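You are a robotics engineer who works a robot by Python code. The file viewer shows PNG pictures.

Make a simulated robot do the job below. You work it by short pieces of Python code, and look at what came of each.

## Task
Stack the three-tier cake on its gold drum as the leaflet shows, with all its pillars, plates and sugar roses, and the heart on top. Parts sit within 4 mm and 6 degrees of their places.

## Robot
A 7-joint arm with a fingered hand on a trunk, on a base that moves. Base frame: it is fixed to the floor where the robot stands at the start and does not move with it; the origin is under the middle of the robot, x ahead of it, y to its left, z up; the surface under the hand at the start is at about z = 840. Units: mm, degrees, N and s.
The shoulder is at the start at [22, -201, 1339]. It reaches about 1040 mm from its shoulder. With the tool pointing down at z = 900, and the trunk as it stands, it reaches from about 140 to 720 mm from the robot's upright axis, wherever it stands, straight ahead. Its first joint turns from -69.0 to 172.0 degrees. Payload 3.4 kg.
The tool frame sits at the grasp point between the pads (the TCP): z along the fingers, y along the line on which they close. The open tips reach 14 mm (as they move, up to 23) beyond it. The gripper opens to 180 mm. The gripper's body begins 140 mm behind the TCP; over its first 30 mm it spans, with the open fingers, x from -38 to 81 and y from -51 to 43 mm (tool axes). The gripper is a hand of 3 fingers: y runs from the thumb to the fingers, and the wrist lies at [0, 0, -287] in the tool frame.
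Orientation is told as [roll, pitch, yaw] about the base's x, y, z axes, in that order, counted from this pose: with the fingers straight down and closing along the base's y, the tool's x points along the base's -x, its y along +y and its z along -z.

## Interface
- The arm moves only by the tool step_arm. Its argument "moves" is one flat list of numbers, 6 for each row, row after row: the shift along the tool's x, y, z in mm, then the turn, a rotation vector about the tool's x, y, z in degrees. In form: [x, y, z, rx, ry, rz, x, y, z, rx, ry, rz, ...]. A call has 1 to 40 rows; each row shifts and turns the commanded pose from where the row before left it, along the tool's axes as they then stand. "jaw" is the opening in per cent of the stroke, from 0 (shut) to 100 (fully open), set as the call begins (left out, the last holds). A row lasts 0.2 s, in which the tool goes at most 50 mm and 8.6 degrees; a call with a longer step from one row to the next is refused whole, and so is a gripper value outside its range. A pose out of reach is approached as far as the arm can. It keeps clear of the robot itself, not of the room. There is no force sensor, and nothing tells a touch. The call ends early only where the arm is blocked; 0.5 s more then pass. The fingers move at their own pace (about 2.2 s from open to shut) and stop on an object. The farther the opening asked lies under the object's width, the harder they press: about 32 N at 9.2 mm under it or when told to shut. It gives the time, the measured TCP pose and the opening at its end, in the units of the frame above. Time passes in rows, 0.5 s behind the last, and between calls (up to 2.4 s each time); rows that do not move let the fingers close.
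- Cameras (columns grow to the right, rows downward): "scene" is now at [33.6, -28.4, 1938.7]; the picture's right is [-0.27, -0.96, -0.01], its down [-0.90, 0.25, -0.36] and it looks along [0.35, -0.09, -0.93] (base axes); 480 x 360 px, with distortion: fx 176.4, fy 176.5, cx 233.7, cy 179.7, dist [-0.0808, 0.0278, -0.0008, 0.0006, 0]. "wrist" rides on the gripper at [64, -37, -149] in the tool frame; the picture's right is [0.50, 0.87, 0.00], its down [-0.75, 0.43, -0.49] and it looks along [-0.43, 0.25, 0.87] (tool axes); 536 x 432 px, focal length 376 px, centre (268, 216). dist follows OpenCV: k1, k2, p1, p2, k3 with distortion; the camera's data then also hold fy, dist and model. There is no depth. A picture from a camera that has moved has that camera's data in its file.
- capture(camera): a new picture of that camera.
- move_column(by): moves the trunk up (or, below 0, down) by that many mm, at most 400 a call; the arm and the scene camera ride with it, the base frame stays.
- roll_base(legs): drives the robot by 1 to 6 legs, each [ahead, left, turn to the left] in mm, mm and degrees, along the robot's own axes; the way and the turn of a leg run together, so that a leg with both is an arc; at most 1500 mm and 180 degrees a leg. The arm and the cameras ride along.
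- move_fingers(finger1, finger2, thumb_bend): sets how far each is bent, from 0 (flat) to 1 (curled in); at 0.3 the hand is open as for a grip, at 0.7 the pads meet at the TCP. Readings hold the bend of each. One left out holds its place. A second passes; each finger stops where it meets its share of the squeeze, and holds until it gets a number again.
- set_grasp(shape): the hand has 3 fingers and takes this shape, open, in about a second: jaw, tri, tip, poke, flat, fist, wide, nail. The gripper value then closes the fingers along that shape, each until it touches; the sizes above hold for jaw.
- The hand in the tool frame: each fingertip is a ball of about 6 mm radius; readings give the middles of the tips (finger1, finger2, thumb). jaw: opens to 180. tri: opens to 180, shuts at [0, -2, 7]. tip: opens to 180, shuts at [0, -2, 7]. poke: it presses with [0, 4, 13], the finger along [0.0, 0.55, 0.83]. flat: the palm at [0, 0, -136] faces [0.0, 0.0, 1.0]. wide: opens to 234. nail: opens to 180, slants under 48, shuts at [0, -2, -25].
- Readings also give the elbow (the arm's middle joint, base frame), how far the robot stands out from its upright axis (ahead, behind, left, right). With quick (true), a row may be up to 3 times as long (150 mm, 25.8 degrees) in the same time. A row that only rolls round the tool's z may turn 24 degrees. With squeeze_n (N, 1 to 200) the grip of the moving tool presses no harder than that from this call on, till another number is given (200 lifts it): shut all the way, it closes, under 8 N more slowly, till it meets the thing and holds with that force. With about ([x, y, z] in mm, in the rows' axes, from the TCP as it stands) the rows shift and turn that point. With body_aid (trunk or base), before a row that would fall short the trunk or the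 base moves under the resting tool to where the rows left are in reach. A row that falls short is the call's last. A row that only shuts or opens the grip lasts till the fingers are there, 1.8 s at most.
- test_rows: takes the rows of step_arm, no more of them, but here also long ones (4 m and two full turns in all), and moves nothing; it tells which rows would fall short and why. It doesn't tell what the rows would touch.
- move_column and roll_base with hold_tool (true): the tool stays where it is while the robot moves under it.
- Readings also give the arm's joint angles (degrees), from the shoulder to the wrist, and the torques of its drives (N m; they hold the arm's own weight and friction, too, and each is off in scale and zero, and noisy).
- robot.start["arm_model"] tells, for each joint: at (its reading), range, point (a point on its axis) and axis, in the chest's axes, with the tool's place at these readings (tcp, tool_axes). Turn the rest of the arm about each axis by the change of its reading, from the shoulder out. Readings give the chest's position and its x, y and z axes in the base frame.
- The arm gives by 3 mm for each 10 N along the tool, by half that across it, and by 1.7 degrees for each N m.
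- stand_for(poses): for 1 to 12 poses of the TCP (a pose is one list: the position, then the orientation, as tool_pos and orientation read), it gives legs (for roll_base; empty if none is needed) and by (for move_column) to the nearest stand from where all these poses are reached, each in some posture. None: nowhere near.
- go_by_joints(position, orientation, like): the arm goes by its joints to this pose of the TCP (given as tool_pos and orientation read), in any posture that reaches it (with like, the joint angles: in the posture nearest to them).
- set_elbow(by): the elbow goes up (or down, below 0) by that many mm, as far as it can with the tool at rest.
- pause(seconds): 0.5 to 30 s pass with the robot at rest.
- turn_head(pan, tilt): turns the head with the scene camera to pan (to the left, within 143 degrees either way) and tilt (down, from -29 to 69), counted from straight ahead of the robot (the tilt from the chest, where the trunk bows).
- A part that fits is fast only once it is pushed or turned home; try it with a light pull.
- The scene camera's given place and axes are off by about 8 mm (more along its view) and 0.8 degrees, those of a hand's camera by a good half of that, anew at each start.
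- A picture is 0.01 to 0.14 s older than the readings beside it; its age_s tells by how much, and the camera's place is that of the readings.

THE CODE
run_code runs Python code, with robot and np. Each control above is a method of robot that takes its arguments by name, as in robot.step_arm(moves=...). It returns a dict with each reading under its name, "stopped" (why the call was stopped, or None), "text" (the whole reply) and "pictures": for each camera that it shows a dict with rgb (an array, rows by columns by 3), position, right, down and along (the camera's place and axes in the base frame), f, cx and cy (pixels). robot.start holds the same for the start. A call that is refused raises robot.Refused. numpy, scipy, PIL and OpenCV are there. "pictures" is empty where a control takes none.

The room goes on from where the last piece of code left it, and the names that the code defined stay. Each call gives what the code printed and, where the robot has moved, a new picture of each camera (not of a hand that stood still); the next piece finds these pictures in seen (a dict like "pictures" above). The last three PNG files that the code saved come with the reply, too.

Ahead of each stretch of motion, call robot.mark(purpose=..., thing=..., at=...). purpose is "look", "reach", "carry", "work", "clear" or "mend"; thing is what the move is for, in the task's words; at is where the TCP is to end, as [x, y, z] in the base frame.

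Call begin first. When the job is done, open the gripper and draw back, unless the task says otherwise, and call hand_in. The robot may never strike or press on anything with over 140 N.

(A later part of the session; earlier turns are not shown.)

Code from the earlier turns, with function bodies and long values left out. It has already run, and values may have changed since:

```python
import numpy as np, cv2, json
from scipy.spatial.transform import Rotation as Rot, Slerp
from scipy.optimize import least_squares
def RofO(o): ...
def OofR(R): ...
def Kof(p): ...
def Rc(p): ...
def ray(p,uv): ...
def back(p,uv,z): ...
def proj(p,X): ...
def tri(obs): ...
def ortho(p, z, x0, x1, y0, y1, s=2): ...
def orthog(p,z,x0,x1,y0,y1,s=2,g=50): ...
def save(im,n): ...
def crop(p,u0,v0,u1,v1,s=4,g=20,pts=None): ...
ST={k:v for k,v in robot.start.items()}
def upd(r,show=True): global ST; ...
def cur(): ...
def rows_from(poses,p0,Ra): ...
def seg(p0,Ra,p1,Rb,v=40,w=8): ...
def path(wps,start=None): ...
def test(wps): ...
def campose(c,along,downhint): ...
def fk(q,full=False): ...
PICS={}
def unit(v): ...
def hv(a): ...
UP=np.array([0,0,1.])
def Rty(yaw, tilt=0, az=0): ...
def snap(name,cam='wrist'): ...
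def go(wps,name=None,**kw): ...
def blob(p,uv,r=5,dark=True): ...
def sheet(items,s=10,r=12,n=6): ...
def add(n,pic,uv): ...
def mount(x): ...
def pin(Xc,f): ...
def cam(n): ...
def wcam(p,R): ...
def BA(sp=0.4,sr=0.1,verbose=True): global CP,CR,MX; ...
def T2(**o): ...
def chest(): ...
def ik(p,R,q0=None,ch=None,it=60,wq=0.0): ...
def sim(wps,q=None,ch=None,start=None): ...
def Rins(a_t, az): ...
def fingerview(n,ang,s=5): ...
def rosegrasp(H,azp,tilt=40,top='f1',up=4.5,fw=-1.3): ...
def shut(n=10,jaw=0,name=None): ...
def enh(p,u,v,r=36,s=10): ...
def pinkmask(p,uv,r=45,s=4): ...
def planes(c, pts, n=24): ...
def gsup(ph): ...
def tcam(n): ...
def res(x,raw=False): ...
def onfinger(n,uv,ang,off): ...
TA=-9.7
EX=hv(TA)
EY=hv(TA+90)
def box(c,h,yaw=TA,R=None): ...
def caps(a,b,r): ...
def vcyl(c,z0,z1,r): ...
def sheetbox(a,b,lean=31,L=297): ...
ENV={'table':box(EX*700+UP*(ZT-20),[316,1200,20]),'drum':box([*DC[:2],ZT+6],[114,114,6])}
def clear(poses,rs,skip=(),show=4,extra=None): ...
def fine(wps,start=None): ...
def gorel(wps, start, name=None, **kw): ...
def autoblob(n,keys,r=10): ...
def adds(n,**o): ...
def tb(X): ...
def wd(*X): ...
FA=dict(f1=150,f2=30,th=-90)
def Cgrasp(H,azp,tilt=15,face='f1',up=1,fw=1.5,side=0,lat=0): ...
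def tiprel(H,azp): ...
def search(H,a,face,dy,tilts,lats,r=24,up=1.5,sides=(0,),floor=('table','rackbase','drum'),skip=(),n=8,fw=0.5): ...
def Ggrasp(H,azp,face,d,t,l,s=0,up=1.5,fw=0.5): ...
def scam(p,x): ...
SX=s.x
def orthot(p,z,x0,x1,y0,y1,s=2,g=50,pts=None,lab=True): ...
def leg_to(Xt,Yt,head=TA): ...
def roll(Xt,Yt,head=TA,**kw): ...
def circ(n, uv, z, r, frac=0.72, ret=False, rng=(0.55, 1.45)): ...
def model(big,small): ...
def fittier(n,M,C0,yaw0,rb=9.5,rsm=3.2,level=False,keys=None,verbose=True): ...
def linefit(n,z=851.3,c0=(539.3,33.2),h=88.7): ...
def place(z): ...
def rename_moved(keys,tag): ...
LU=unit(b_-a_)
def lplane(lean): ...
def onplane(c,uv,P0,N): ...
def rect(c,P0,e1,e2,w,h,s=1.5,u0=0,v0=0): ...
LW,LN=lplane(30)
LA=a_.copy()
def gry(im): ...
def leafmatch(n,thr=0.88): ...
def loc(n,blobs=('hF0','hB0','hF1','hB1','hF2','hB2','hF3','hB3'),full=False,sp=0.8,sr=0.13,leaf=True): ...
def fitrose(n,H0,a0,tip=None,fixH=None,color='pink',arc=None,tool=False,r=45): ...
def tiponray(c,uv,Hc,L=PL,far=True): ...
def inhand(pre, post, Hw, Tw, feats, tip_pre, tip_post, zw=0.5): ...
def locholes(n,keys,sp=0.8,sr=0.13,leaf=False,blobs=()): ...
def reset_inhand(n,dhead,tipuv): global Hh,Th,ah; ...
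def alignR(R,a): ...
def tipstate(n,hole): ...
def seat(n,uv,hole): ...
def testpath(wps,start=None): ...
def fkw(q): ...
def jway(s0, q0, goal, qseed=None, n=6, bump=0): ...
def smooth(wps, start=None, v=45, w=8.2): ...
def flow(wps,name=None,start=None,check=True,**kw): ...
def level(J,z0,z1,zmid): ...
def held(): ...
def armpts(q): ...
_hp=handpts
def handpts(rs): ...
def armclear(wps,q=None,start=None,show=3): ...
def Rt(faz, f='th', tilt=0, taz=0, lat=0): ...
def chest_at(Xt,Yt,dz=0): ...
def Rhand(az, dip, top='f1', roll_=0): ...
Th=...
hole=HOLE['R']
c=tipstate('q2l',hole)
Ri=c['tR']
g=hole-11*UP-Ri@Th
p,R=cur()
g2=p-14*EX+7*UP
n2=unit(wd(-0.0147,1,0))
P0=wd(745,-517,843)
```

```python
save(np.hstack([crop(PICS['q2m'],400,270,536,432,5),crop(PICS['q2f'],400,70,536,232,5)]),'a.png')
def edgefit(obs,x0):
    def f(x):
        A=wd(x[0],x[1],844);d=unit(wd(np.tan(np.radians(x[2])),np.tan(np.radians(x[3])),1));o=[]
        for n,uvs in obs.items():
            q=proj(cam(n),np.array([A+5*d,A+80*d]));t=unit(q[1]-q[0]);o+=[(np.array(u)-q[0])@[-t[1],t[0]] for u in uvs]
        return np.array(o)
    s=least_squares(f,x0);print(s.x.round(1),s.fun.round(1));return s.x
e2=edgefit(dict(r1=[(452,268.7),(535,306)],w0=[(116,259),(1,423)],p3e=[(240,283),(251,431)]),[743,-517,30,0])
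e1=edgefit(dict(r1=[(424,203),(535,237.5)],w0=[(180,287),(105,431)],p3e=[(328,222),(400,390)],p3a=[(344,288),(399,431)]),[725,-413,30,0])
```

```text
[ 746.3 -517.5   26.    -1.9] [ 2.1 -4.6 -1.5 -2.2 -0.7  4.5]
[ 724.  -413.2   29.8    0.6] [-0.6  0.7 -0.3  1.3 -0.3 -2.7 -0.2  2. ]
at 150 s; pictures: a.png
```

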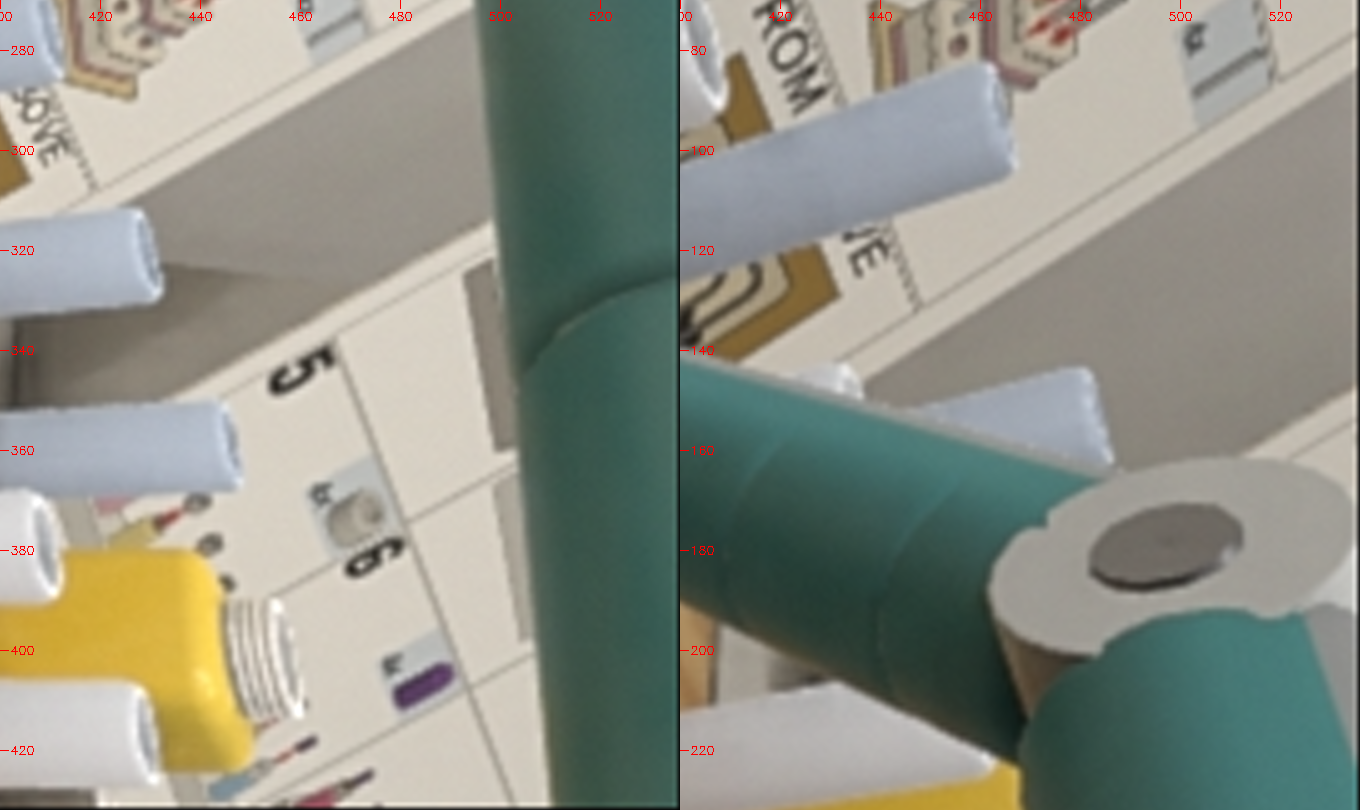

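```python
def edgepts(x,ts=np.arange(0,300,15)):
    A=wd(x[0],x[1],844);d=unit(wd(np.tan(np.radians(x[2])),np.tan(np.radians(x[3])),1));return A+ts[:,None]*d
E1=[724.3,-413.3,30,0];E2=[743.5,-517.3,30,0.4]
def ov(n,*a,s=3): 
    c=cam(n);return crop(PICS[n],*a,s,pts=np.vstack([proj(c,edgepts(E1)),proj(c,edgepts(E2))]))
save(np.hstack([ov('r1',390,170,536,370,s=4),ov('w0',0,232,200,432,s=4)]),'a.png')
save(np.hstack([ov('p3e',220,212,420,432,s=3.6)[:790],ov('q2m',380,234,536,432,s=4)[:790]]),'b.png')
```

```text
at 150 s; pictures: a.png, b.png
```

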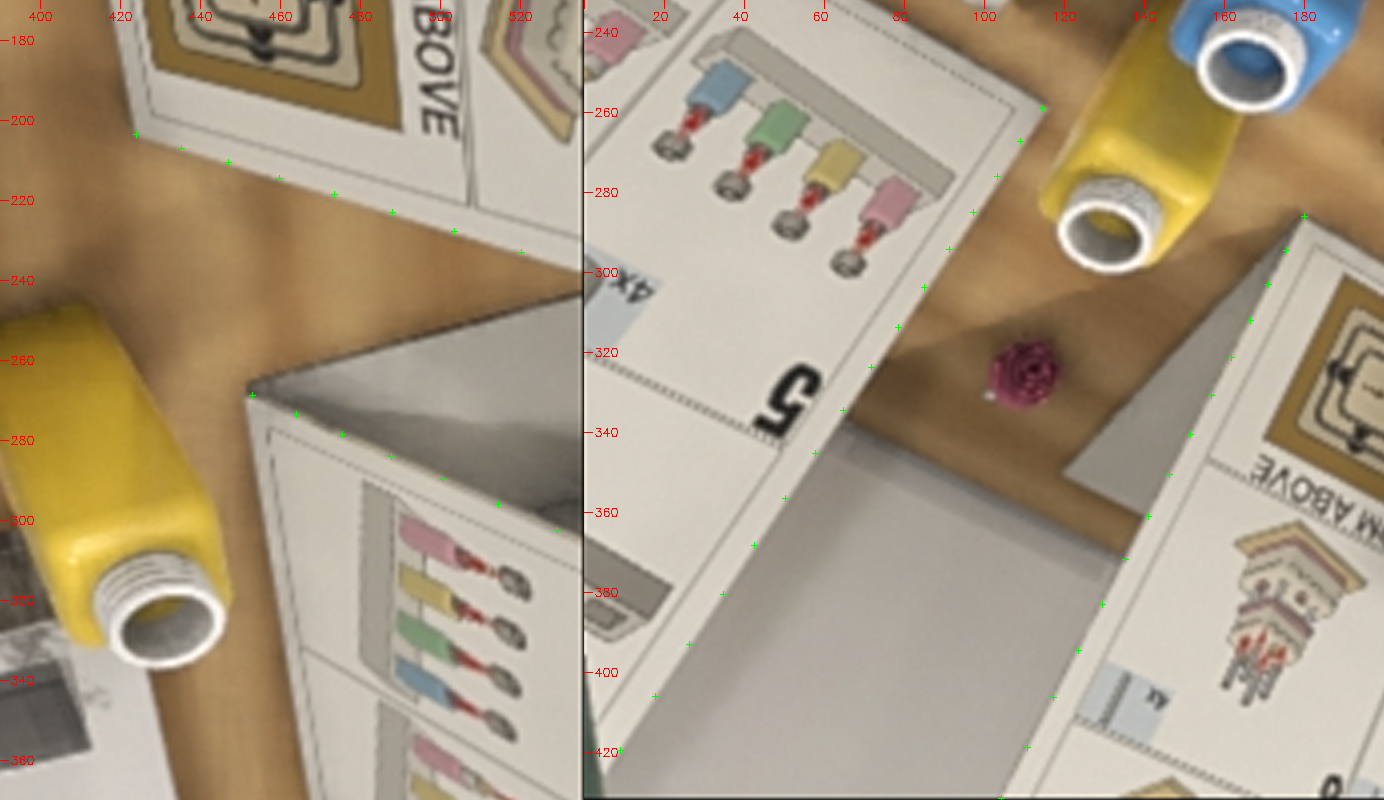

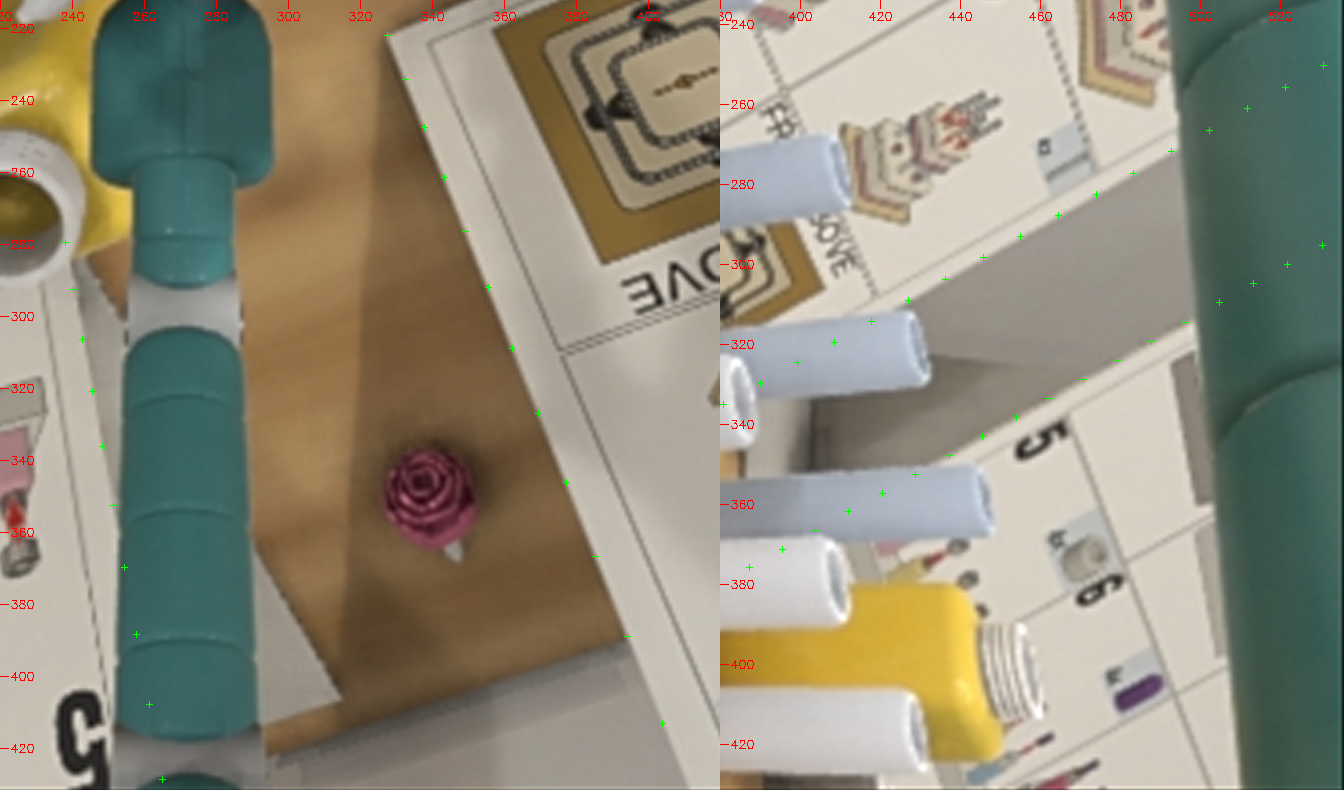

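```python
import time
def sheet2(E,sgn,W):
    A=wd(E[0],E[1],844);d=unit(wd(np.tan(np.radians(E[2])),np.tan(np.radians(E[3])),1));u=unit(sgn*EY-d*(d@EY)*sgn);n=np.cross(u,d);n*=np.sign(n@EX)
    return box(A+d*150+u*W/2+n*2,[W/2,152,2.2],R=np.c_[u,d,np.cross(u,d)])
ENV['leaf']=sheet2(E1,1,421);ENV['leaf2']=sheet2(E2,-1,380)
ENV['foot1']=box(wd(820,-203,842),[95,210,2.2]);ENV['foot2']=box(wd(835,-706,842),[92,190,2.2])
def handpts2(r):
    P,nm=_hp(r);k=[i for i,n in enumerate(nm) if n not in('wrist','body','cam')];P=P[k].tolist();nm=[nm[i] for i in k]
    for a in range(0,360,30):
        for z in(-146,-160,-175): P.append([*(34*hv(a)+z*UP),9]);nm.append('body')
        for z in(-195,-215,-240,-270): P.append([*(38*hv(a)+z*UP),12]);nm.append('flange')
    P.append([64,-37,-156,22]);P.append([64,-37,-175,22]);nm+=['cam','cam']
    return np.array(P),nm
H4=wd(860.4,-458.2,853);T4=wd(894.3,-461.1,842);a4=unit(T4-H4);az4=np.degrees(np.arctan2(a4[1],a4[0]))
OB=['leaf','leaf2','yellow','blue','L3','L2','wall','foot1','foot2','Y4']
def clr(poses,P,keys=OB):
    X=np.concatenate([p+P[:,:3]@R.T for p,R in poses]);rad=np.tile(P[:,3],len(poses))
    return np.array([ENV[k](X)-rad for k in keys]).reshape(len(keys),len(poses),len(P))
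def rep(poses,P,nm,keys=OB):
    D=clr(poses,P,keys);o=[]
    for i in range(len(poses)):
        k,j=np.unravel_index(D[:,i].argmin(),D[:,i].shape);o.append('%.0f %s/%s'%(D[k,i,j],keys[k],nm[j]))
    return o
P24,N24=handpts2(23)
for face in ('f1','th','f2'):
  for t in (15,19):
    for l in (-4,-2,0,2,4):
        g=Ggrasp(H4,az4,face,0,t,l,up=1.5,fw=1);print(face,t,l,rep([g,(g[0]+25*UP,g[1])],P24,N24), round(tb(g[0]-160*g[1][:,2])[1]))
```

```text
f1 15 -4 ['-9 leaf/body', '-7 leaf/body'] -443
f1 15 -2 ['-7 leaf/body', '-5 leaf/body'] -449
f1 15 0 ['-1 leaf/body', '-0 leaf/body'] -455
f1 15 2 ['4 leaf/body', '5 leaf/body'] -460
f1 15 4 ['9 leaf/body', '8 leaf2/thprox'] -466
f1 19 -4 ['-11 leaf/body', '-7 leaf/body'] -443
f1 19 -2 ['-7 leaf/body', '-1 leaf/body'] -448
f1 19 0 ['-2 leaf/body', '4 leaf/body'] -454
f1 19 2 ['3 leaf/body', '8 leaf/body'] -459
f1 19 4 ['8 leaf/body', '6 leaf2/thprox'] -465
th 15 -4 ['-9 leaf/body', '-7 leaf/body'] -443
th 15 -2 ['-7 leaf/body', '-5 leaf/body'] -449
th 15 0 ['-1 leaf/body', '-0 leaf/body'] -455
th 15 2 ['2 leaf/cam', '5 leaf/body'] -460
th 15 4 ['4 leaf/cam', '8 leaf2/f2prox'] -466
th 19 -4 ['-11 leaf/body', '-7 leaf/body'] -443
th 19 -2 ['-7 leaf/body', '-1 leaf/body'] -448
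th 19 0 ['-2 leaf/body', '4 leaf/body'] -454
th 19 2 ['3 leaf/body', '8 leaf/body'] -459
th 19 4 ['8 leaf/body', '6 leaf2/f2prox'] -465
f2 15 -4 ['-9 leaf/body', '-7 leaf/body'] -443
f2 15 -2 ['-7 leaf/body', '-5 leaf/body'] -449
f2 15 0 ['-1 leaf/body', '-0 leaf/body'] -455
f2 15 2 ['4 leaf/body', '5 leaf/body'] -460
f2 15 4 ['9 leaf/body', '8 leaf2/f1prox'] -466
f2 19 -4 ['-11 leaf/body', '-7 leaf/body'] -443
f2 19 -2 ['-7 leaf/body', '-1 leaf/body'] -448
f2 19 0 ['-2 leaf/body', '4 leaf/body'] -454
f2 19 2 ['3 leaf/body', '8 leaf/body'] -459
f2 19 4 ['8 leaf/body', '6 leaf2/f1prox'] -465
at 150 s; pictures: none, as the robot has not moved
```

```python
G4=Ggrasp(H4,az4,'f1',0,17,3.6,up=1.5,fw=1)
P17,N17=handpts2(18)
Hh4=G4[1].T@(H4-G4[0]);Th4=G4[1].T@(T4-G4[0])
P17=np.vstack([P17,[*Hh4,13.5],[*Th4,2.5]]);N17=N17+['rose','tip']
def interp(poses,m):
    out=[]
    for (p0,R0_),(p1,R1) in zip(poses[:-1],poses[1:]):
        v=Rot.from_matrix(R1@R0_.T).as_rotvec();ts=np.arange(1,m+1)/m;Rs=Rot.from_rotvec(ts[:,None]*v).as_matrix()@R0_
        out+=[(p0+(p1-p0)*t,Rk) for t,Rk in zip(ts,Rs)]
    return out
def optpath(init,P,keys,target=13,m=3,wsm=0.03,nfev=40,free_end=True):
    n=len(init)-1
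    def mk(x): x=x.reshape(-1,6);return [init[0]]+[(p+d[:3],Rot.from_rotvec(d[3:]/80).as_matrix()@R) for (p,R),d in zip(init[1:],x)]
    def f(x):
        ps=mk(x);D=clr(interp(ps,m),P,keys);v=np.clip(target-D,0,None);r=np.sqrt((v**4).sum(2)+1e-9).ravel()/4
        st=np.array([np.r_[b[0]-a[0],80*Rot.from_matrix(b[1]@a[1].T).as_rotvec()] for a,b in zip(ps[:-1],ps[1:])])
        tz=np.array([R[2,2] for p,R in ps]);zz=np.array([p[2] for p,R in ps[1:]])
        return np.r_[r,(wsm*st).ravel(),(3*wsm*np.diff(st,axis=0)).ravel(),0.15*x[-6:],50*np.clip(tz+0.62,0,None),np.clip(init[0][0][2]+10-zz,0,None)]
    s=least_squares(f,np.zeros(6*n),max_nfev=nfev,diff_step=None);return mk(s.x),s.cost
KEYS=['leaf','leaf2','yellow','L3','wall']
RES={}
for rot in (-60,60):
    t0=time.time();init=[G4]
    for k in range(1,10):
        t=k/9;p=wd(858-135*t,-458,861+min(1,t*2.5)*50+70*t);Rk=Rot.from_rotvec(UP*np.radians(rot*np.clip((t-0.1)/0.7,0,1))).as_matrix()@RofO(OofR(G4[1]))
        Rk=Rot.from_rotvec(-EY*np.radians(10)).as_matrix()@Rty(az4+180-FA['f1']+rot*np.clip((t-0.1)/0.7,0,1)) 
        init.append((p,Rk))
    ps,cst=optpath(init,P17,KEYS,nfev=25);RES[rot]=ps;D=clr(interp(ps,6),P17,KEYS);print(rot,'cost %.1f min %.1f'%(cst,D.min()),time.time()-t0)
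    for (p,R),s in zip(ps,rep(ps,P17,N17)): print('  ',tb(p).round(),tb(R[:,2]).round(2),round(np.degrees(np.arctan2(*tb(R@hv(30))[1::-1]))),s)
```

```text
-60 cost 496.2 min -1.0 8.634538888931274
   [ 859. -459.  861.] [ 0.3  0.  -0.9] 174 8 leaf/body
   [ 845. -455.  881.] [ 0.1  0.1 -1. ] 179 11 leaf2/body
   [ 834. -430.  899.] [-0.   0.2 -1. ] -178 8 leaf2/flange
   [ 793. -455.  937.] [-0.1 -0.  -1. ] 137 11 leaf/f1pad
   [ 798. -459.  942.] [ 0.2  0.  -1. ] 144 14 leaf/f2prox
   [ 783. -458.  950.] [ 0.2  0.  -1. ] 136 19 leaf/f2prox
   [ 768. -458.  958.] [ 0.2 -0.  -1. ] 126 29 leaf/f1pad
   [ 753. -458.  965.] [ 0.2 -0.  -1. ] 117 29 yellow/thpad
   [ 738. -458.  973.] [ 0.2  0.  -1. ] 115 23 yellow/thpad
   [ 723. -458.  981.] [ 0.2  0.  -1. ] 115 22 yellow/rose
60 cost 416.1 min -1.1 6.840238571166992
   [ 859. -459.  861.] [ 0.3  0.  -0.9] 174 8 leaf/body
   [ 850. -456.  878.] [ 0.2  0.1 -1. ] -180 11 leaf2/body
   [ 866. -464.  880.] [ 0.2  0.  -1. ] 174 9 leaf/body
   [ 794. -493.  933.] [-0.2 -0.1 -1. ] -138 8 leaf/f2prox
   [ 783. -470.  949.] [ 0.2 -0.  -1. ] -138 17 leaf/f2mid
   [ 779. -461.  952.] [ 0.2  0.  -1. ] -143 13 leaf/f2pad
   [ 768. -458.  958.] [ 0.2  0.  -1. ] -136 21 leaf/f2pad
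   [ 753. -458.  965.] [ 0.2 -0.  -1. ] -127 21 leaf/tip
   [ 738. -458.  973.] [ 0.2 -0.  -1. ] -124 23 yellow/f1pad
   [ 723. -458.  981.] [ 0.2  0.  -1. ] -124 21 yellow/rose
at 150 s; pictures: none, as the robot has not moved
```

```python
from scipy import ndimage as ndi
Nn=wd(-np.cos(np.radians(30)),0,np.sin(np.radians(30)));Ws=wd(np.sin(np.radians(30)),0,np.cos(np.radians(30)));O1=wd(724.3,0,844)
d2=(wd(743.5,0,844)-O1)@Nn;yL,yR=-413.3,-516.3
ds=np.arange(-116,40,4.);ys=np.arange(-512,-415,3.);yaws=np.arange(-90,91,6.);lx=np.arange(-4,53,7.);ly=np.arange(-20,21,4.)
def Rgrid(yw,a,b): return Rot.from_rotvec(EX*np.radians(b)).as_matrix()@Rty(az4+180-FA['f1']+yw,a,TA)
t0=time.time();CL=np.zeros((len(yaws),len(lx),len(ly),len(ds),len(ys)),np.float32)
for i,yw in enumerate(yaws):
  for j,a in enumerate(lx):
    for k,b in enumerate(ly):
        X=P17[:,:3]@Rgrid(yw,a,b).T;D=(ds[:,None]+X@Nn).astype(np.float32);Y=(ys[:,None]+X@EY).astype(np.float32);r=P17[:,3].astype(np.float32)
        a1=np.clip(np.abs(D+2)-2,0,None)**2;a2=np.clip(np.abs(D-d2+2)-2,0,None)**2;b1=np.clip(yL-Y,0,None)**2;b2=np.clip(Y-yR,0,None)**2
        CL[i,j,k]=(np.sqrt(np.minimum(a1[:,None]+b1[None],a2[:,None]+b2[None]))-r).min(2)
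print(time.time()-t0,(G4[0]-O1)@Nn,d2)
s=(15,3,6,np.abs(ds-(G4[0]-O1)@Nn).argmin(),np.abs(ys+458.5).argmin());print(CL[s])
st=ndi.generate_binary_structure(5,2)
for th in (2,3,4,5,6,7):
    L,_=ndi.label(CL>th,st);m=(L==L[s]);print(th,L[s]>0,ds[np.where(m.any((0,1,2,4)))[0]].max())
```

```text
6.911510229110718 -108.12130708818985 -16.62768775266125
9.077427
2 True 36.0
3 True -32.0
4 True -36.0
5 True -40.0
6 True -40.0
7 True -44.0
at 150 s; pictures: none, as the robot has not moved
```

```python
P17,N17=handpts2(16.5);P17=np.vstack([P17,[*Hh4,13.5],[*Th4,2.5]]);N17=N17+['rose','tip']
ds=np.arange(-116,30,3.);ys=np.arange(-520,-405,2.5);yaws=np.arange(-90,91,6.);lx=np.arange(-18,74,7.);ly=np.arange(-42,43,6.)
t0=time.time();CL=np.zeros((len(yaws),len(lx),len(ly),len(ds),len(ys)),np.float32)
for i,yw in enumerate(yaws):
  for j,a in enumerate(lx):
    for k,b in enumerate(ly):
        X=P17[:,:3]@Rgrid(yw,a,b).T;D=(ds[:,None]+X@Nn).astype(np.float32);Y=(ys[:,None]+X@EY).astype(np.float32);r=P17[:,3].astype(np.float32)
        a1=np.clip(np.abs(D+2)-2,0,None)**2;a2=np.clip(np.abs(D-d2+2)-2,0,None)**2;b1=np.clip(yL-Y,0,None)**2;b2=np.clip(Y-yR,0,None)**2
        CL[i,j,k]=(np.sqrt(np.minimum(a1[:,None]+b1[None],a2[:,None]+b2[None]))-r).min(2)
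s=(15,5,8,3,np.abs(ys+455).argmin());print(time.time()-t0,CL[s])
for th in (3,4,5,6,7):
    L,_=ndi.label(CL>th,st);m=(L==L[s]);print(th,L[s]>0,ds[np.where(m.any((0,1,2,4)))[0]].max())
sc=snap('s9','scene');c=scam(sc,SX)
save(crop(sc,190,50,360,170,7,pts=np.vstack([proj(c,edgepts(E1,np.arange(0,301,50))),proj(c,edgepts(E2,np.arange(0,301,50)))])),'a.png')
```

```text
22.967317581176758 7.298201
3 True 28.0
4 True 28.0
5 True -20.0
6 True -23.0
7 True -32.0
at 150 s; pictures: a.png
```

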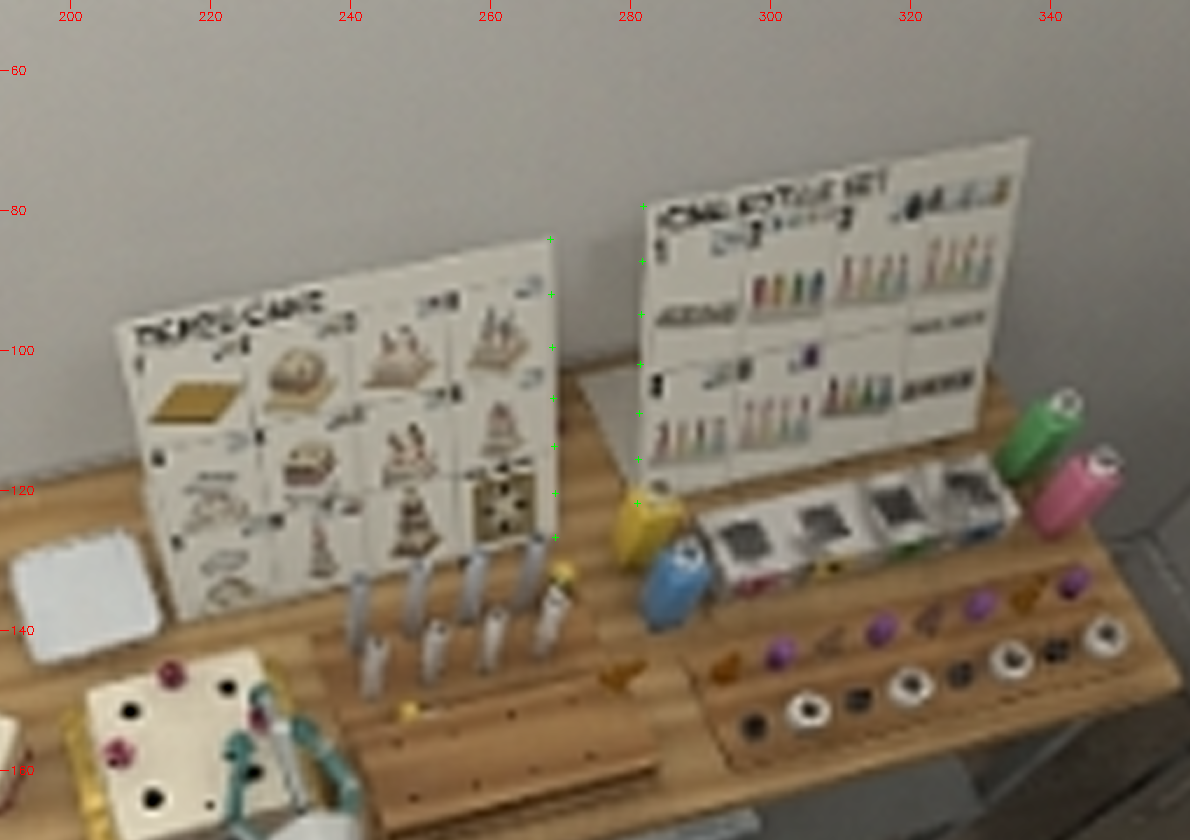

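```python
for n,uv in (('p3e',(393,391)),('p3e',(300,421)),('w0',(66,337)),('w0',(135,372))): print(tb(back(cam(n),np.array(uv,float),840)))
print(ENV['wall'](np.array([wd(900,-460,1000)])))
def sheet2(E,sgn,W,L=302):
    A=wd(E[0],E[1],844);d=unit(wd(np.tan(np.radians(E[2])),np.tan(np.radians(E[3])),1));u=unit(sgn*EY-d*(d@EY)*sgn);n=np.cross(u,d);n*=np.sign(n@EX)
    return box(A+d*L/2+u*W/2+n*2,[W/2,L/2+1,2.2],R=np.c_[u,d,np.cross(u,d)])
ENV['leaf']=sheet2(E1,1,421);ENV['leaf2']=sheet2(E2,-1,400,306)
P18,N18=handpts2(18);P18=np.vstack([P18,[*Hh4,13.5],[*Th4,2.5]]);N18=N18+['rose','tip']
Rm=Rgrid(0,15,0)
init=[G4]+[(wd(*x),Rm if i else G4[1]) for i,x in enumerate([(860,-459,888),(872,-462,925),(885,-463,965),(895,-464,1005),(903,-464,1045),(905,-464,1080),(890,-464,1110),(860,-464,1120),(825,-464,1120)])]
print(rep(interp(init,2),P18,N18,KEYS))
def optpath2(init,P,keys,target=13,m=5,nfev=30,reg=0.25):
    n=len(init)-1
    def mk(x): x=x.reshape(-1,6);return [init[0]]+[(p+d[:3],Rot.from_rotvec(d[3:]/100).as_matrix()@R) for (p,R),d in zip(init[1:],x)]
    def f(x):
        ps=mk(x);D=clr(interp(ps,m),P,keys);v=np.clip(target-D,0,None);r=np.sqrt((v**4).sum(2)+1e-9).ravel()/6
        st=np.array([np.r_[b[0]-a[0],200*Rot.from_matrix(b[1]@a[1].T).as_rotvec()] for a,b in zip(ps[:-1],ps[1:])])
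        return np.r_[r,reg*x,(0.25*np.diff(st,axis=0)).ravel()]
    s=least_squares(f,np.zeros(6*n),max_nfev=nfev);return mk(s.x)
PS4=optpath2(init,P18,KEYS)
for (p,R),s in zip(PS4,rep(PS4,P18,N18,KEYS)): print('  ',tb(p).round(1),tb(R[:,2]).round(2),round(np.degrees(np.arctan2(*tb(R@hv(30))[1::-1]))),s)
print(clr(interp(PS4,8),P18,KEYS).min(2).min(1))
```

```text
[ 951.1 -427.2  840. ]
[ 950.3 -542.8  840. ]
[ 948.3 -499.9  840. ]
[ 951.6 -362.6  840. ]
[55.]
['8 leaf/body', '8 leaf2/thprox', '7 leaf2/thprox', '6 leaf2/thprox', '4 leaf2/thprox', '1 leaf2/thprox', '-2 leaf2/thprox', '-5 leaf2/thprox', '-7 leaf2/thprox', '2 leaf2/thmid', '6 leaf2/thmid', '11 leaf2/thmid', '12 leaf2/thmid', '16 leaf2/thpad', '23 leaf2/thdip', '26 leaf/f2pad', '32 leaf/f2pad', '43 leaf/f2pad']
   [ 859.2 -458.5  861.5] [ 0.3  0.  -0.9] 174 8 leaf/body
   [ 867.2 -458.   891.1] [ 0.3  0.1 -1. ] 178 11 leaf2/body
   [ 878.7 -456.5  925.6] [ 0.2  0.1 -1. ] 180 11 leaf2/thprox
   [ 892.8 -456.8  964.6] [ 0.2  0.1 -1. ] -180 11 leaf/body
   [ 905.3 -455.3 1005.1] [ 0.2  0.  -1. ] 180 12 leaf2/thprox
   [ 908.2 -457.4 1044.7] [ 0.2 -0.  -1. ] 179 11 wall/tip
   [ 902.9 -460.3 1079.1] [ 0.2 -0.  -1. ] 177 14 leaf2/thmid
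   [ 886.7 -462.4 1104.3] [ 0.2 -0.  -1. ] 176 16 leaf2/thpad
   [ 860.5 -463.7 1118.4] [ 0.2 -0.  -1. ] 175 24 leaf/f2pad
   [ 829.7 -464.5 1126.3] [ 0.3 -0.  -1. ] 174 44 leaf/f2pad
[  8.   10.5  68.3 161.2  11.3]
at 150 s; pictures: none, as the robot has not moved
```

```python
ENV['wall']=box(wd(999,0,1200),[50,2000,600])
PS4=optpath2(PS4,P18,KEYS)
for (p,R),s in zip(PS4,rep(PS4,P18,N18,KEYS)): print('  ',tb(p).round(1),tb(R[:,2]).round(2),s)
print(clr(interp(PS4,8),P18,KEYS).min(2).min(1))
for b in ((110,-150),(115,-220)):
    ch=chest_at(*b);q=np.array([60,60,-60,60,60,-80,-75.]);print(b)
    for p_,R_ in PS4[::-1][::2]+[G4]:
        q,e=ik(p_,R_,q,ch,it=200);print('  ',q.round(),round(e),tb(ch[1]@fk(q,True)[3][3]+ch[0]).round())
x,y,h=ST['robot x, y, heading'];shift=wd(115,-200,0)-[x,y,0]
goal=(wd(785,-464,1135)-shift,PS4[-1][1]);print(tb(goal[0]))
p,R=cur();s0=(p+35*UP-5*EX,R)
J,q1=jway(s0,np.array(ST['joint angles'],float),goal,[60,60,-60,70,60,-80,-75.],n=8)
for x in J: print(tb(x[0]).round(),x[1][:,2].round(2))
```

```text
[ 859.2 -458.5  861.5] [ 0.3  0.  -0.9] 8 leaf/body
   [ 868.6 -457.7  893.8] [ 0.3  0.1 -1. ] 10 leaf2/body
   [ 880.7 -455.8  928.4] [ 0.2  0.1 -1. ] 12 leaf/body
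   [ 893.4 -455.6  966.1] [ 0.2  0.1 -1. ] 11 leaf/body
   [ 902.3 -454.  1005.4] [ 0.2  0.  -1. ] 12 wall/tip
   [ 903.2 -455.  1043.7] [ 0.2  0.  -1. ] 11 wall/tip
   [ 898.4 -457.6 1076.7] [ 0.2 -0.  -1. ] 14 leaf2/thmid
   [ 884.  -460.5 1101.4] [ 0.2 -0.  -1. ] 16 leaf2/thmid
   [ 860.9 -463.  1118. ] [ 0.2 -0.  -1. ] 23 leaf/f2pad
   [ 833.8 -465.1 1130.5] [ 0.3 -0.  -1. ] 44 leaf/f2pad
[  8.   10.5  68.7 161.3  11.1]
(110, -150)
   [ 75.  42. -57.  85.  65. -99. -80.] 0 [ 433. -582. 1275.]
   [ 79.  32. -61.  64.  64. -95. -91.] 0 [ 473. -524. 1287.]
   [  79.   24.  -63.   48.   64.  -90. -101.] 0 [ 492. -480. 1281.]
   [  71.   28.  -62.   52.   65.  -83. -103.] 0 [ 474. -499. 1237.]
   [ 61.  34. -61.  65.  61. -74. -94.] 0 [ 432. -540. 1186.]
   [ 56.  35. -61.  69.  56. -70. -86.] 0 [ 416. -547. 1166.]
(115, -220)
   [  75.   37.  -58.   88.   64. -101.  -72.] 0 [ 456. -626. 1269.]
   [ 78.  28. -61.  68.  63. -97. -84.] 0 [ 488. -572. 1280.]
   [ 78.  22. -63.  54.  63. -92. -93.] 0 [ 501. -533. 1272.]
   [ 70.  25. -63.  58.  63. -84. -94.] 0 [ 483. -554. 1227.]
   [ 60.  31. -62.  70.  57. -76. -85.] 0 [ 444. -590. 1176.]
   [ 56.  32. -63.  73.  52. -72. -78.] 0 [ 430. -595. 1157.]
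[ 618.4 -153.  1135. ]
  goal q [  73.   45.  -56.  100.   68. -102.  -68.] err 0.0
[561. -85. 998.] [ 0.9 -0.3 -0.4]
[ 598. -127. 1001.] [ 0.8 -0.4 -0.5]
[ 624. -160. 1008.] [ 0.7 -0.4 -0.6]
[ 640. -183. 1020.] [ 0.6 -0.4 -0.7]
[ 646. -192. 1038.] [ 0.5 -0.4 -0.8]
[ 645. -189. 1062.] [ 0.4 -0.3 -0.8]
[ 636. -175. 1094.] [ 0.3 -0.2 -0.9]
[ 618. -153. 1135.] [ 0.3 -0.1 -1. ]
at 150 s; pictures: none, as the robot has not moved
```

```python
shift=wd(115,-180,0)-[x,y,0] if np.isscalar(x) else wd(115,-180,0)-np.array([*ST['robot x, y, heading'][:2],0])
goal=(wd(785,-464,1138)-shift,PS4[-1][1])
p,R=cur();s0=(p+35*UP-5*EX,R)
J,q1=jway(s0,np.array(ST['joint angles'],float),goal,[60,60,-60,70,60,-80,-75.],n=8)
zs=[1025,1048,1066,1083,1098,1112,1126,1138]
wps=[(s0[0],R,20,8)]+[(np.array([a[0],a[1],z]),b,45,8.4) for (a,b),z in zip(J,zs)]
clear(fine(wps)[3:],22,show=5);armclear(wps)
robot.mark(purpose='reach',thing='pink sugar rose',at=G4[0].round(1).tolist())
r=flow(wps,jaw=9)
if r:
    roll(115,-180);snap('p4a');loc('p4a',blobs=())
    c=cam('p4a');print(tb(c['tp']));save(crop(PICS['p4a'],0,0,536,432,2,pts=np.vstack([proj(c,edgepts(E1,np.arange(0,301,20))),proj(c,edgepts(E2,np.arange(0,301,20))),proj(c,H4)])),'a.png')
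```

```text
goal q [  73.   46.  -56.   99.   69. -102.  -70.] err 0.0
  clear [(26.5, 'rR', 'thball', 0), (35.2, 'tier1', 'thpad', 0), (68.5, 'L0', 'thball', 22), (71.8, 'S0', 'thpad', 19), (84.8, 'L1', 'thball', 27)] of 72
  arm [(147.1, 'tier1', 5, 0), (180.8, 'table', 5, 0), (186.5, 'block', 5, 0)] q [ 90.  52. -80. 100.  79. -89. -66.] ikerr 0.0
t 155.7 pos [579.7, -273.6, 1137.9] ori [-7.0, -14.2, 15.4] open 21.7 stop None 
  q [89.3, 50.9, -79.3, 100.8, 78.6, -90.1, -65.3] bend [0.66, 0.65, 0.65]
  rows 27 err [-0.7  1.1 -0.1] [0.3 0.1 0.2] elbow [172.2, -399.7, 1341.6]
leg [166.4, -291.2, -0.1]
t 158.4 pos [686.1, -592.1, 1137.8] ori [-7.2, -14.2, 15.1] open 21.7 stop None 
  q [89.3, 50.9, -79.3, 100.7, 78.5, -90.0, -65.3] bend [0.66, 0.65, 0.65]
  base [ 108.2 -183.4    0. ] -9.8 [81.4, -202.8, 1340.5]
p4a 37 marks [] rms 0.30 [0.28, 0.32, -0.09, 1.26, -2.07, -0.26]
[ 777.6 -469.9 1137.5]
at 158 s; pictures: scene, wrist, a.png
```

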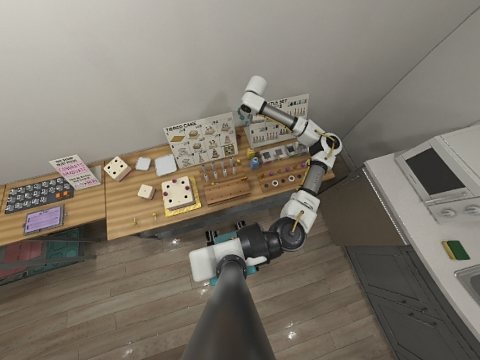

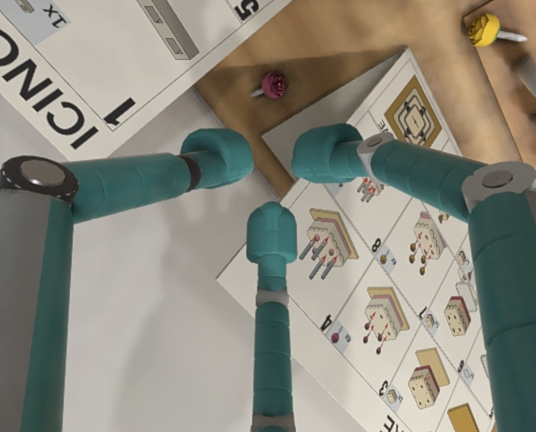

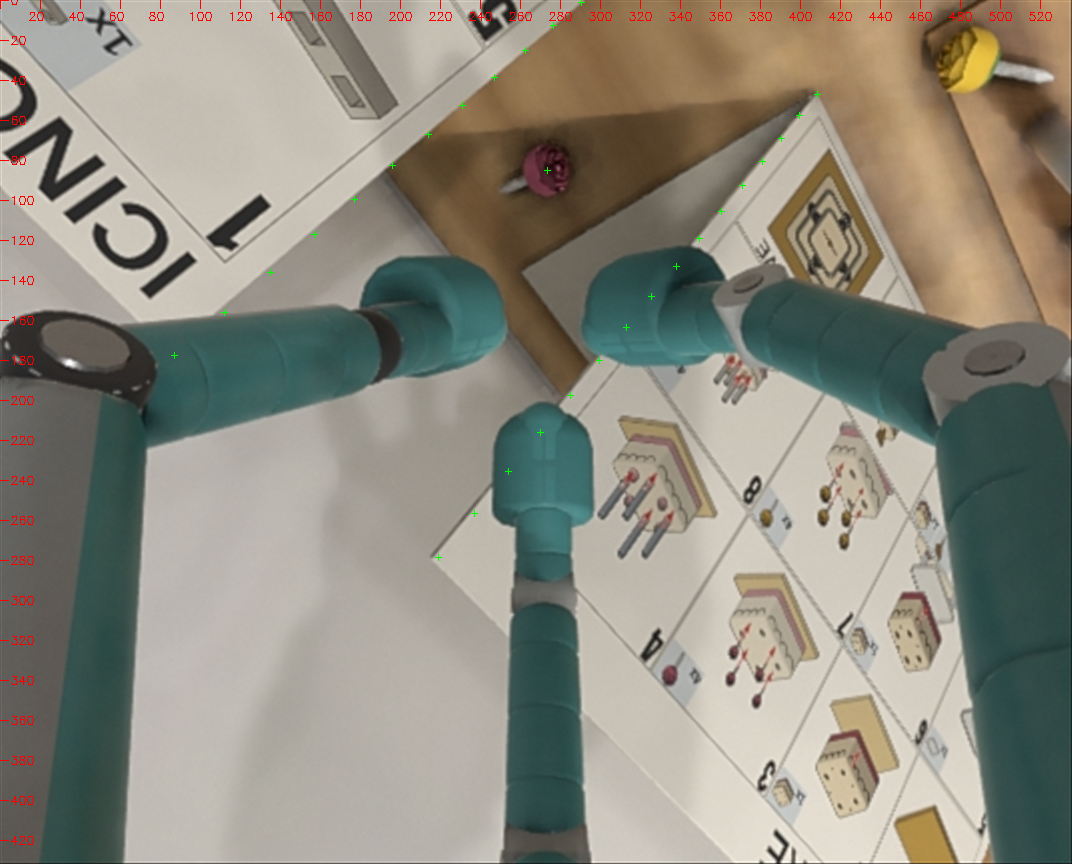

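```python
X,e=T2(w0=(109.8,325.3),p3e=(339.3,350.3),p4a=(274,84.8));print('H4',tb(X),e)
Y,e=T2(w0=(101.2,330.8),p3e=(346.8,367),p4a=(250.5,96));print('T4',tb(Y),e,np.linalg.norm(X-Y))
wps=[(p_,R_,25,5) for p_,R_ in PS4[::-1][:6]]
c=cam('p4a');armclear(wps+[(p_,R_) for p_,R_ in PS4[::-1][6:]])
r=flow(wps,'p4b',start='p4a',jaw=4)
if r:
    loc('p4b',blobs=());c=cam('p4b');print(tb(c['tp']-PS4[4][0]));save(crop(PICS['p4b'],0,0,536,432,2,pts=np.vstack([proj(c,edgepts(E1,np.arange(0,241,20))),proj(c,edgepts(E2,np.arange(0,241,20))),proj(c,H4)])),'a.png')
```

```text
H4 [ 859.8 -458.2  853.2] 0.3
T4 [ 896.1 -461.1  840.5] 0.5 38.627770902844595
  arm [(21.2, 'wall', 3, 10), (31.1, 'leaf', 5, 21), (39.8, 'leaf2', 5, 19)] q [ 68.  37. -86.  71.  67. -61. -76.] ikerr 0.0
t 161.5 pos [814.4, -600.3, 1006.2] ori [-3.6, -8.7, 22.2] open 9.0 stop None 
  q [83.0, 25.2, -82.6, 50.7, 79.3, -80.0, -96.5] bend [0.68, 0.68, 0.68]
  rows 9 err [ 1.5 -0.8  0.8] [-0.2 -0.2  0. ] elbow [393.7, -590.6, 1295.8]
p4b no landmarks
[ 1.6 -0.5  0.8]
at 162 s; pictures: scene, wrist, a.png
```

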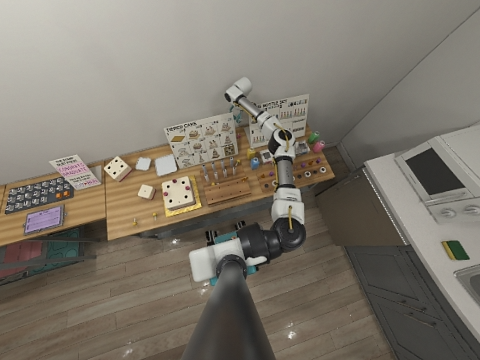

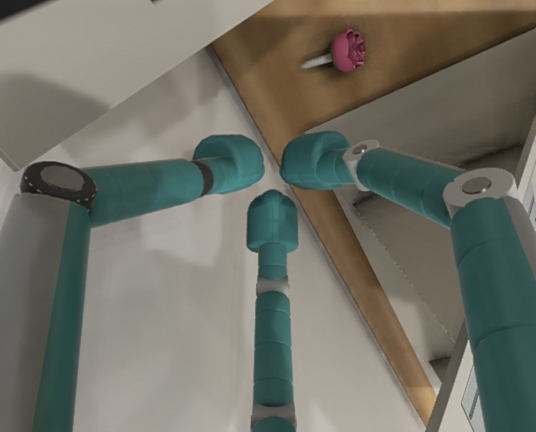

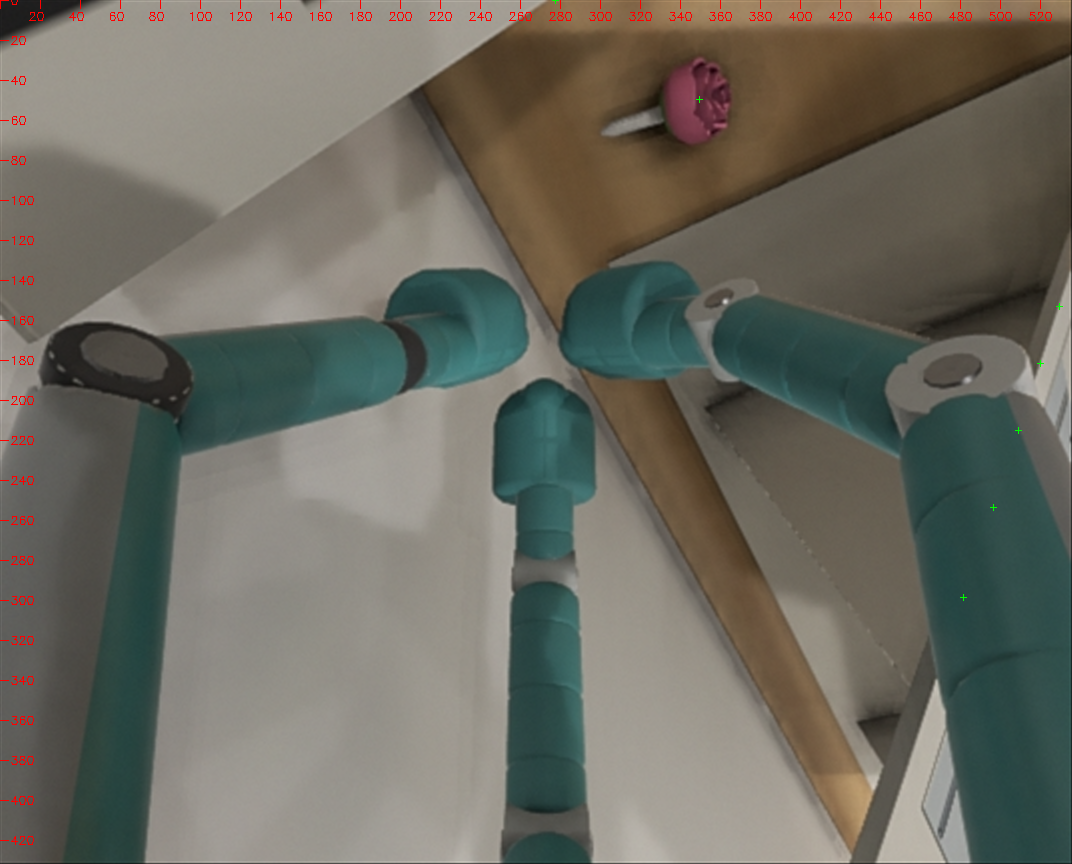

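```python
c=cam('p4b');print(tb(back(c,np.array([353,205.]),844)),tb(back(c,np.array([305,132.]),844)),tb(back(c,np.array([432,361.]),844)))
Hb=back(c,np.array([348.7,50.5]),853.2);Tb=back(c,np.array([301.,66.5]),841.2);print(tb(Hb),tb(Tb))
H4=(X+Hb)/2;T4=(Y+Tb)/2;T4[2]=841.3;a4=unit(T4-H4);az4=np.degrees(np.arctan2(a4[1],a4[0]))
G4=Ggrasp(H4,az4,'f1',0,17,3.4,up=1.5,fw=1);P22,N22=handpts2(22)
wps=[(p_,R_,20,5) for p_,R_ in PS4[::-1][6:9]]
print(rep([w[:2] for w in wps]+[G4],P22,N22))
r=flow(wps,'p4c',start='p4b',jaw=14)
if r:
    c=cam('p4c');print(tb(c['tp']-PS4[1][0]));save(crop(PICS['p4c'],190,60,390,260,5,pts=[proj(c,H4),proj(c,T4)]),'a.png')
```

```text
[ 907.  -329.6  844. ] [ 916.6 -413.   844. ] [902.9 -78.1 844. ]
[ 861.1 -458.   853.2] [ 897.5 -461.   841.2]
['11 leaf2/thprox', '12 leaf2/thprox', '10 leaf2/body', '7 leaf/body']
t 164.0 pos [777.0, -594.8, 893.1] ori [-3.7, -15.2, 19.3] open 32.3 stop None 
  q [71.6, 36.1, -84.0, 69.7, 71.8, -65.1, -83.2] bend [0.63, 0.63, 0.63]
  rows 7 err [-2.1  2.7 -0.7] [ 0.1 -0.  -0.2] elbow [339.1, -650.2, 1237.9]
[-2.5  2.3 -0.7]
at 164 s; pictures: scene, wrist, a.png
```

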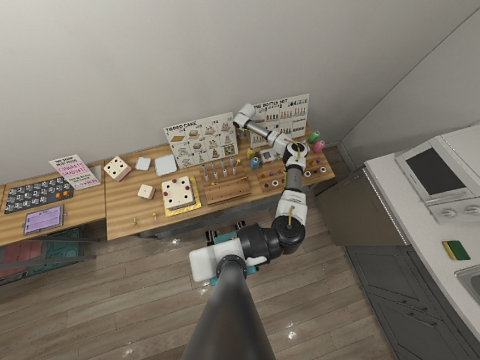

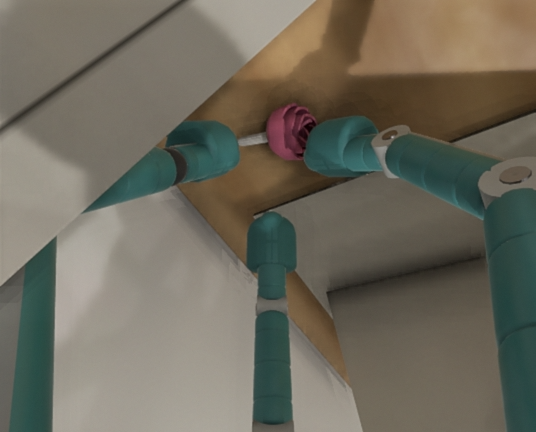

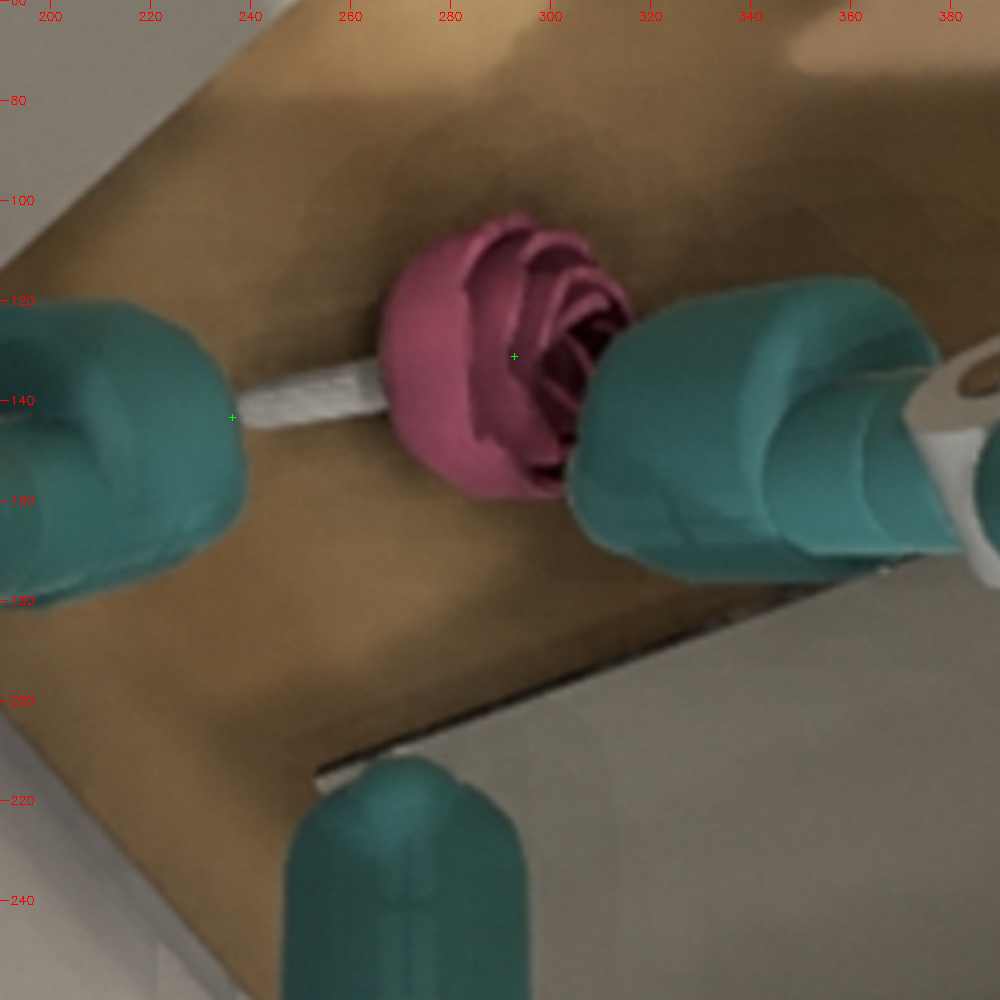

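```python
c=cam('p4c');Hb=back(c,np.array([293,131.3]),853.2);print(tb(Hb),tb(H4))
G4=Ggrasp(Hb,az4,'f1',0,17,3.6,up=1.5,fw=0.7)
wps=[(G4[0]+21*UP-1*EX,G4[1],9,3),(G4[0],G4[1],8,3)]
ENV['P4']=caps(Hb,Hb+0.1*a4,13.3)
print(rep(fine(wps,(c['tp'],c['tR'])),P22,N22));clear(fine(wps,(c['tp'],c['tR'])),22.4,skip=('leaf','leaf2'));ENV.pop('P4')
flow(wps,'p4d',start='p4c')
c=cam('p4d');print(tb(c['tp']-G4[0]));save(crop(PICS['p4d'],190,100,360,260,6,g=10,pts=[proj(c,Hb),proj(c,T4)]),'a.png')
```

```text
[ 860.4 -458.1  853.2] [ 860.4 -458.1  853.2]
['10 leaf2/thprox', '8 leaf2/thprox', '8 leaf/body', '8 leaf/body', '8 leaf/body']
  clear [(1.8, 'P4', 'f1ball', 3), (2.2, 'table', 'f1ball', 4), (22.7, 'foot1', 'f2pad', 4), (28.0, 'foot2', 'thpad', 4)] of 5
t 165.5 pos [769.5, -598.4, 862.0] ori [-5.7, -16.8, 16.3] open 32.3 stop None 
  q [68.3, 37.1, -85.0, 72.0, 65.9, -61.3, -76.1] bend [0.63, 0.63, 0.63]
  rows 5 err [ 0.1 -1.8  0.3] [-0.1 -0.3  0.2] elbow [325.2, -651.5, 1220.5]
[ 0.4 -1.8  0.3]
at 166 s; pictures: scene, wrist, a.png
```

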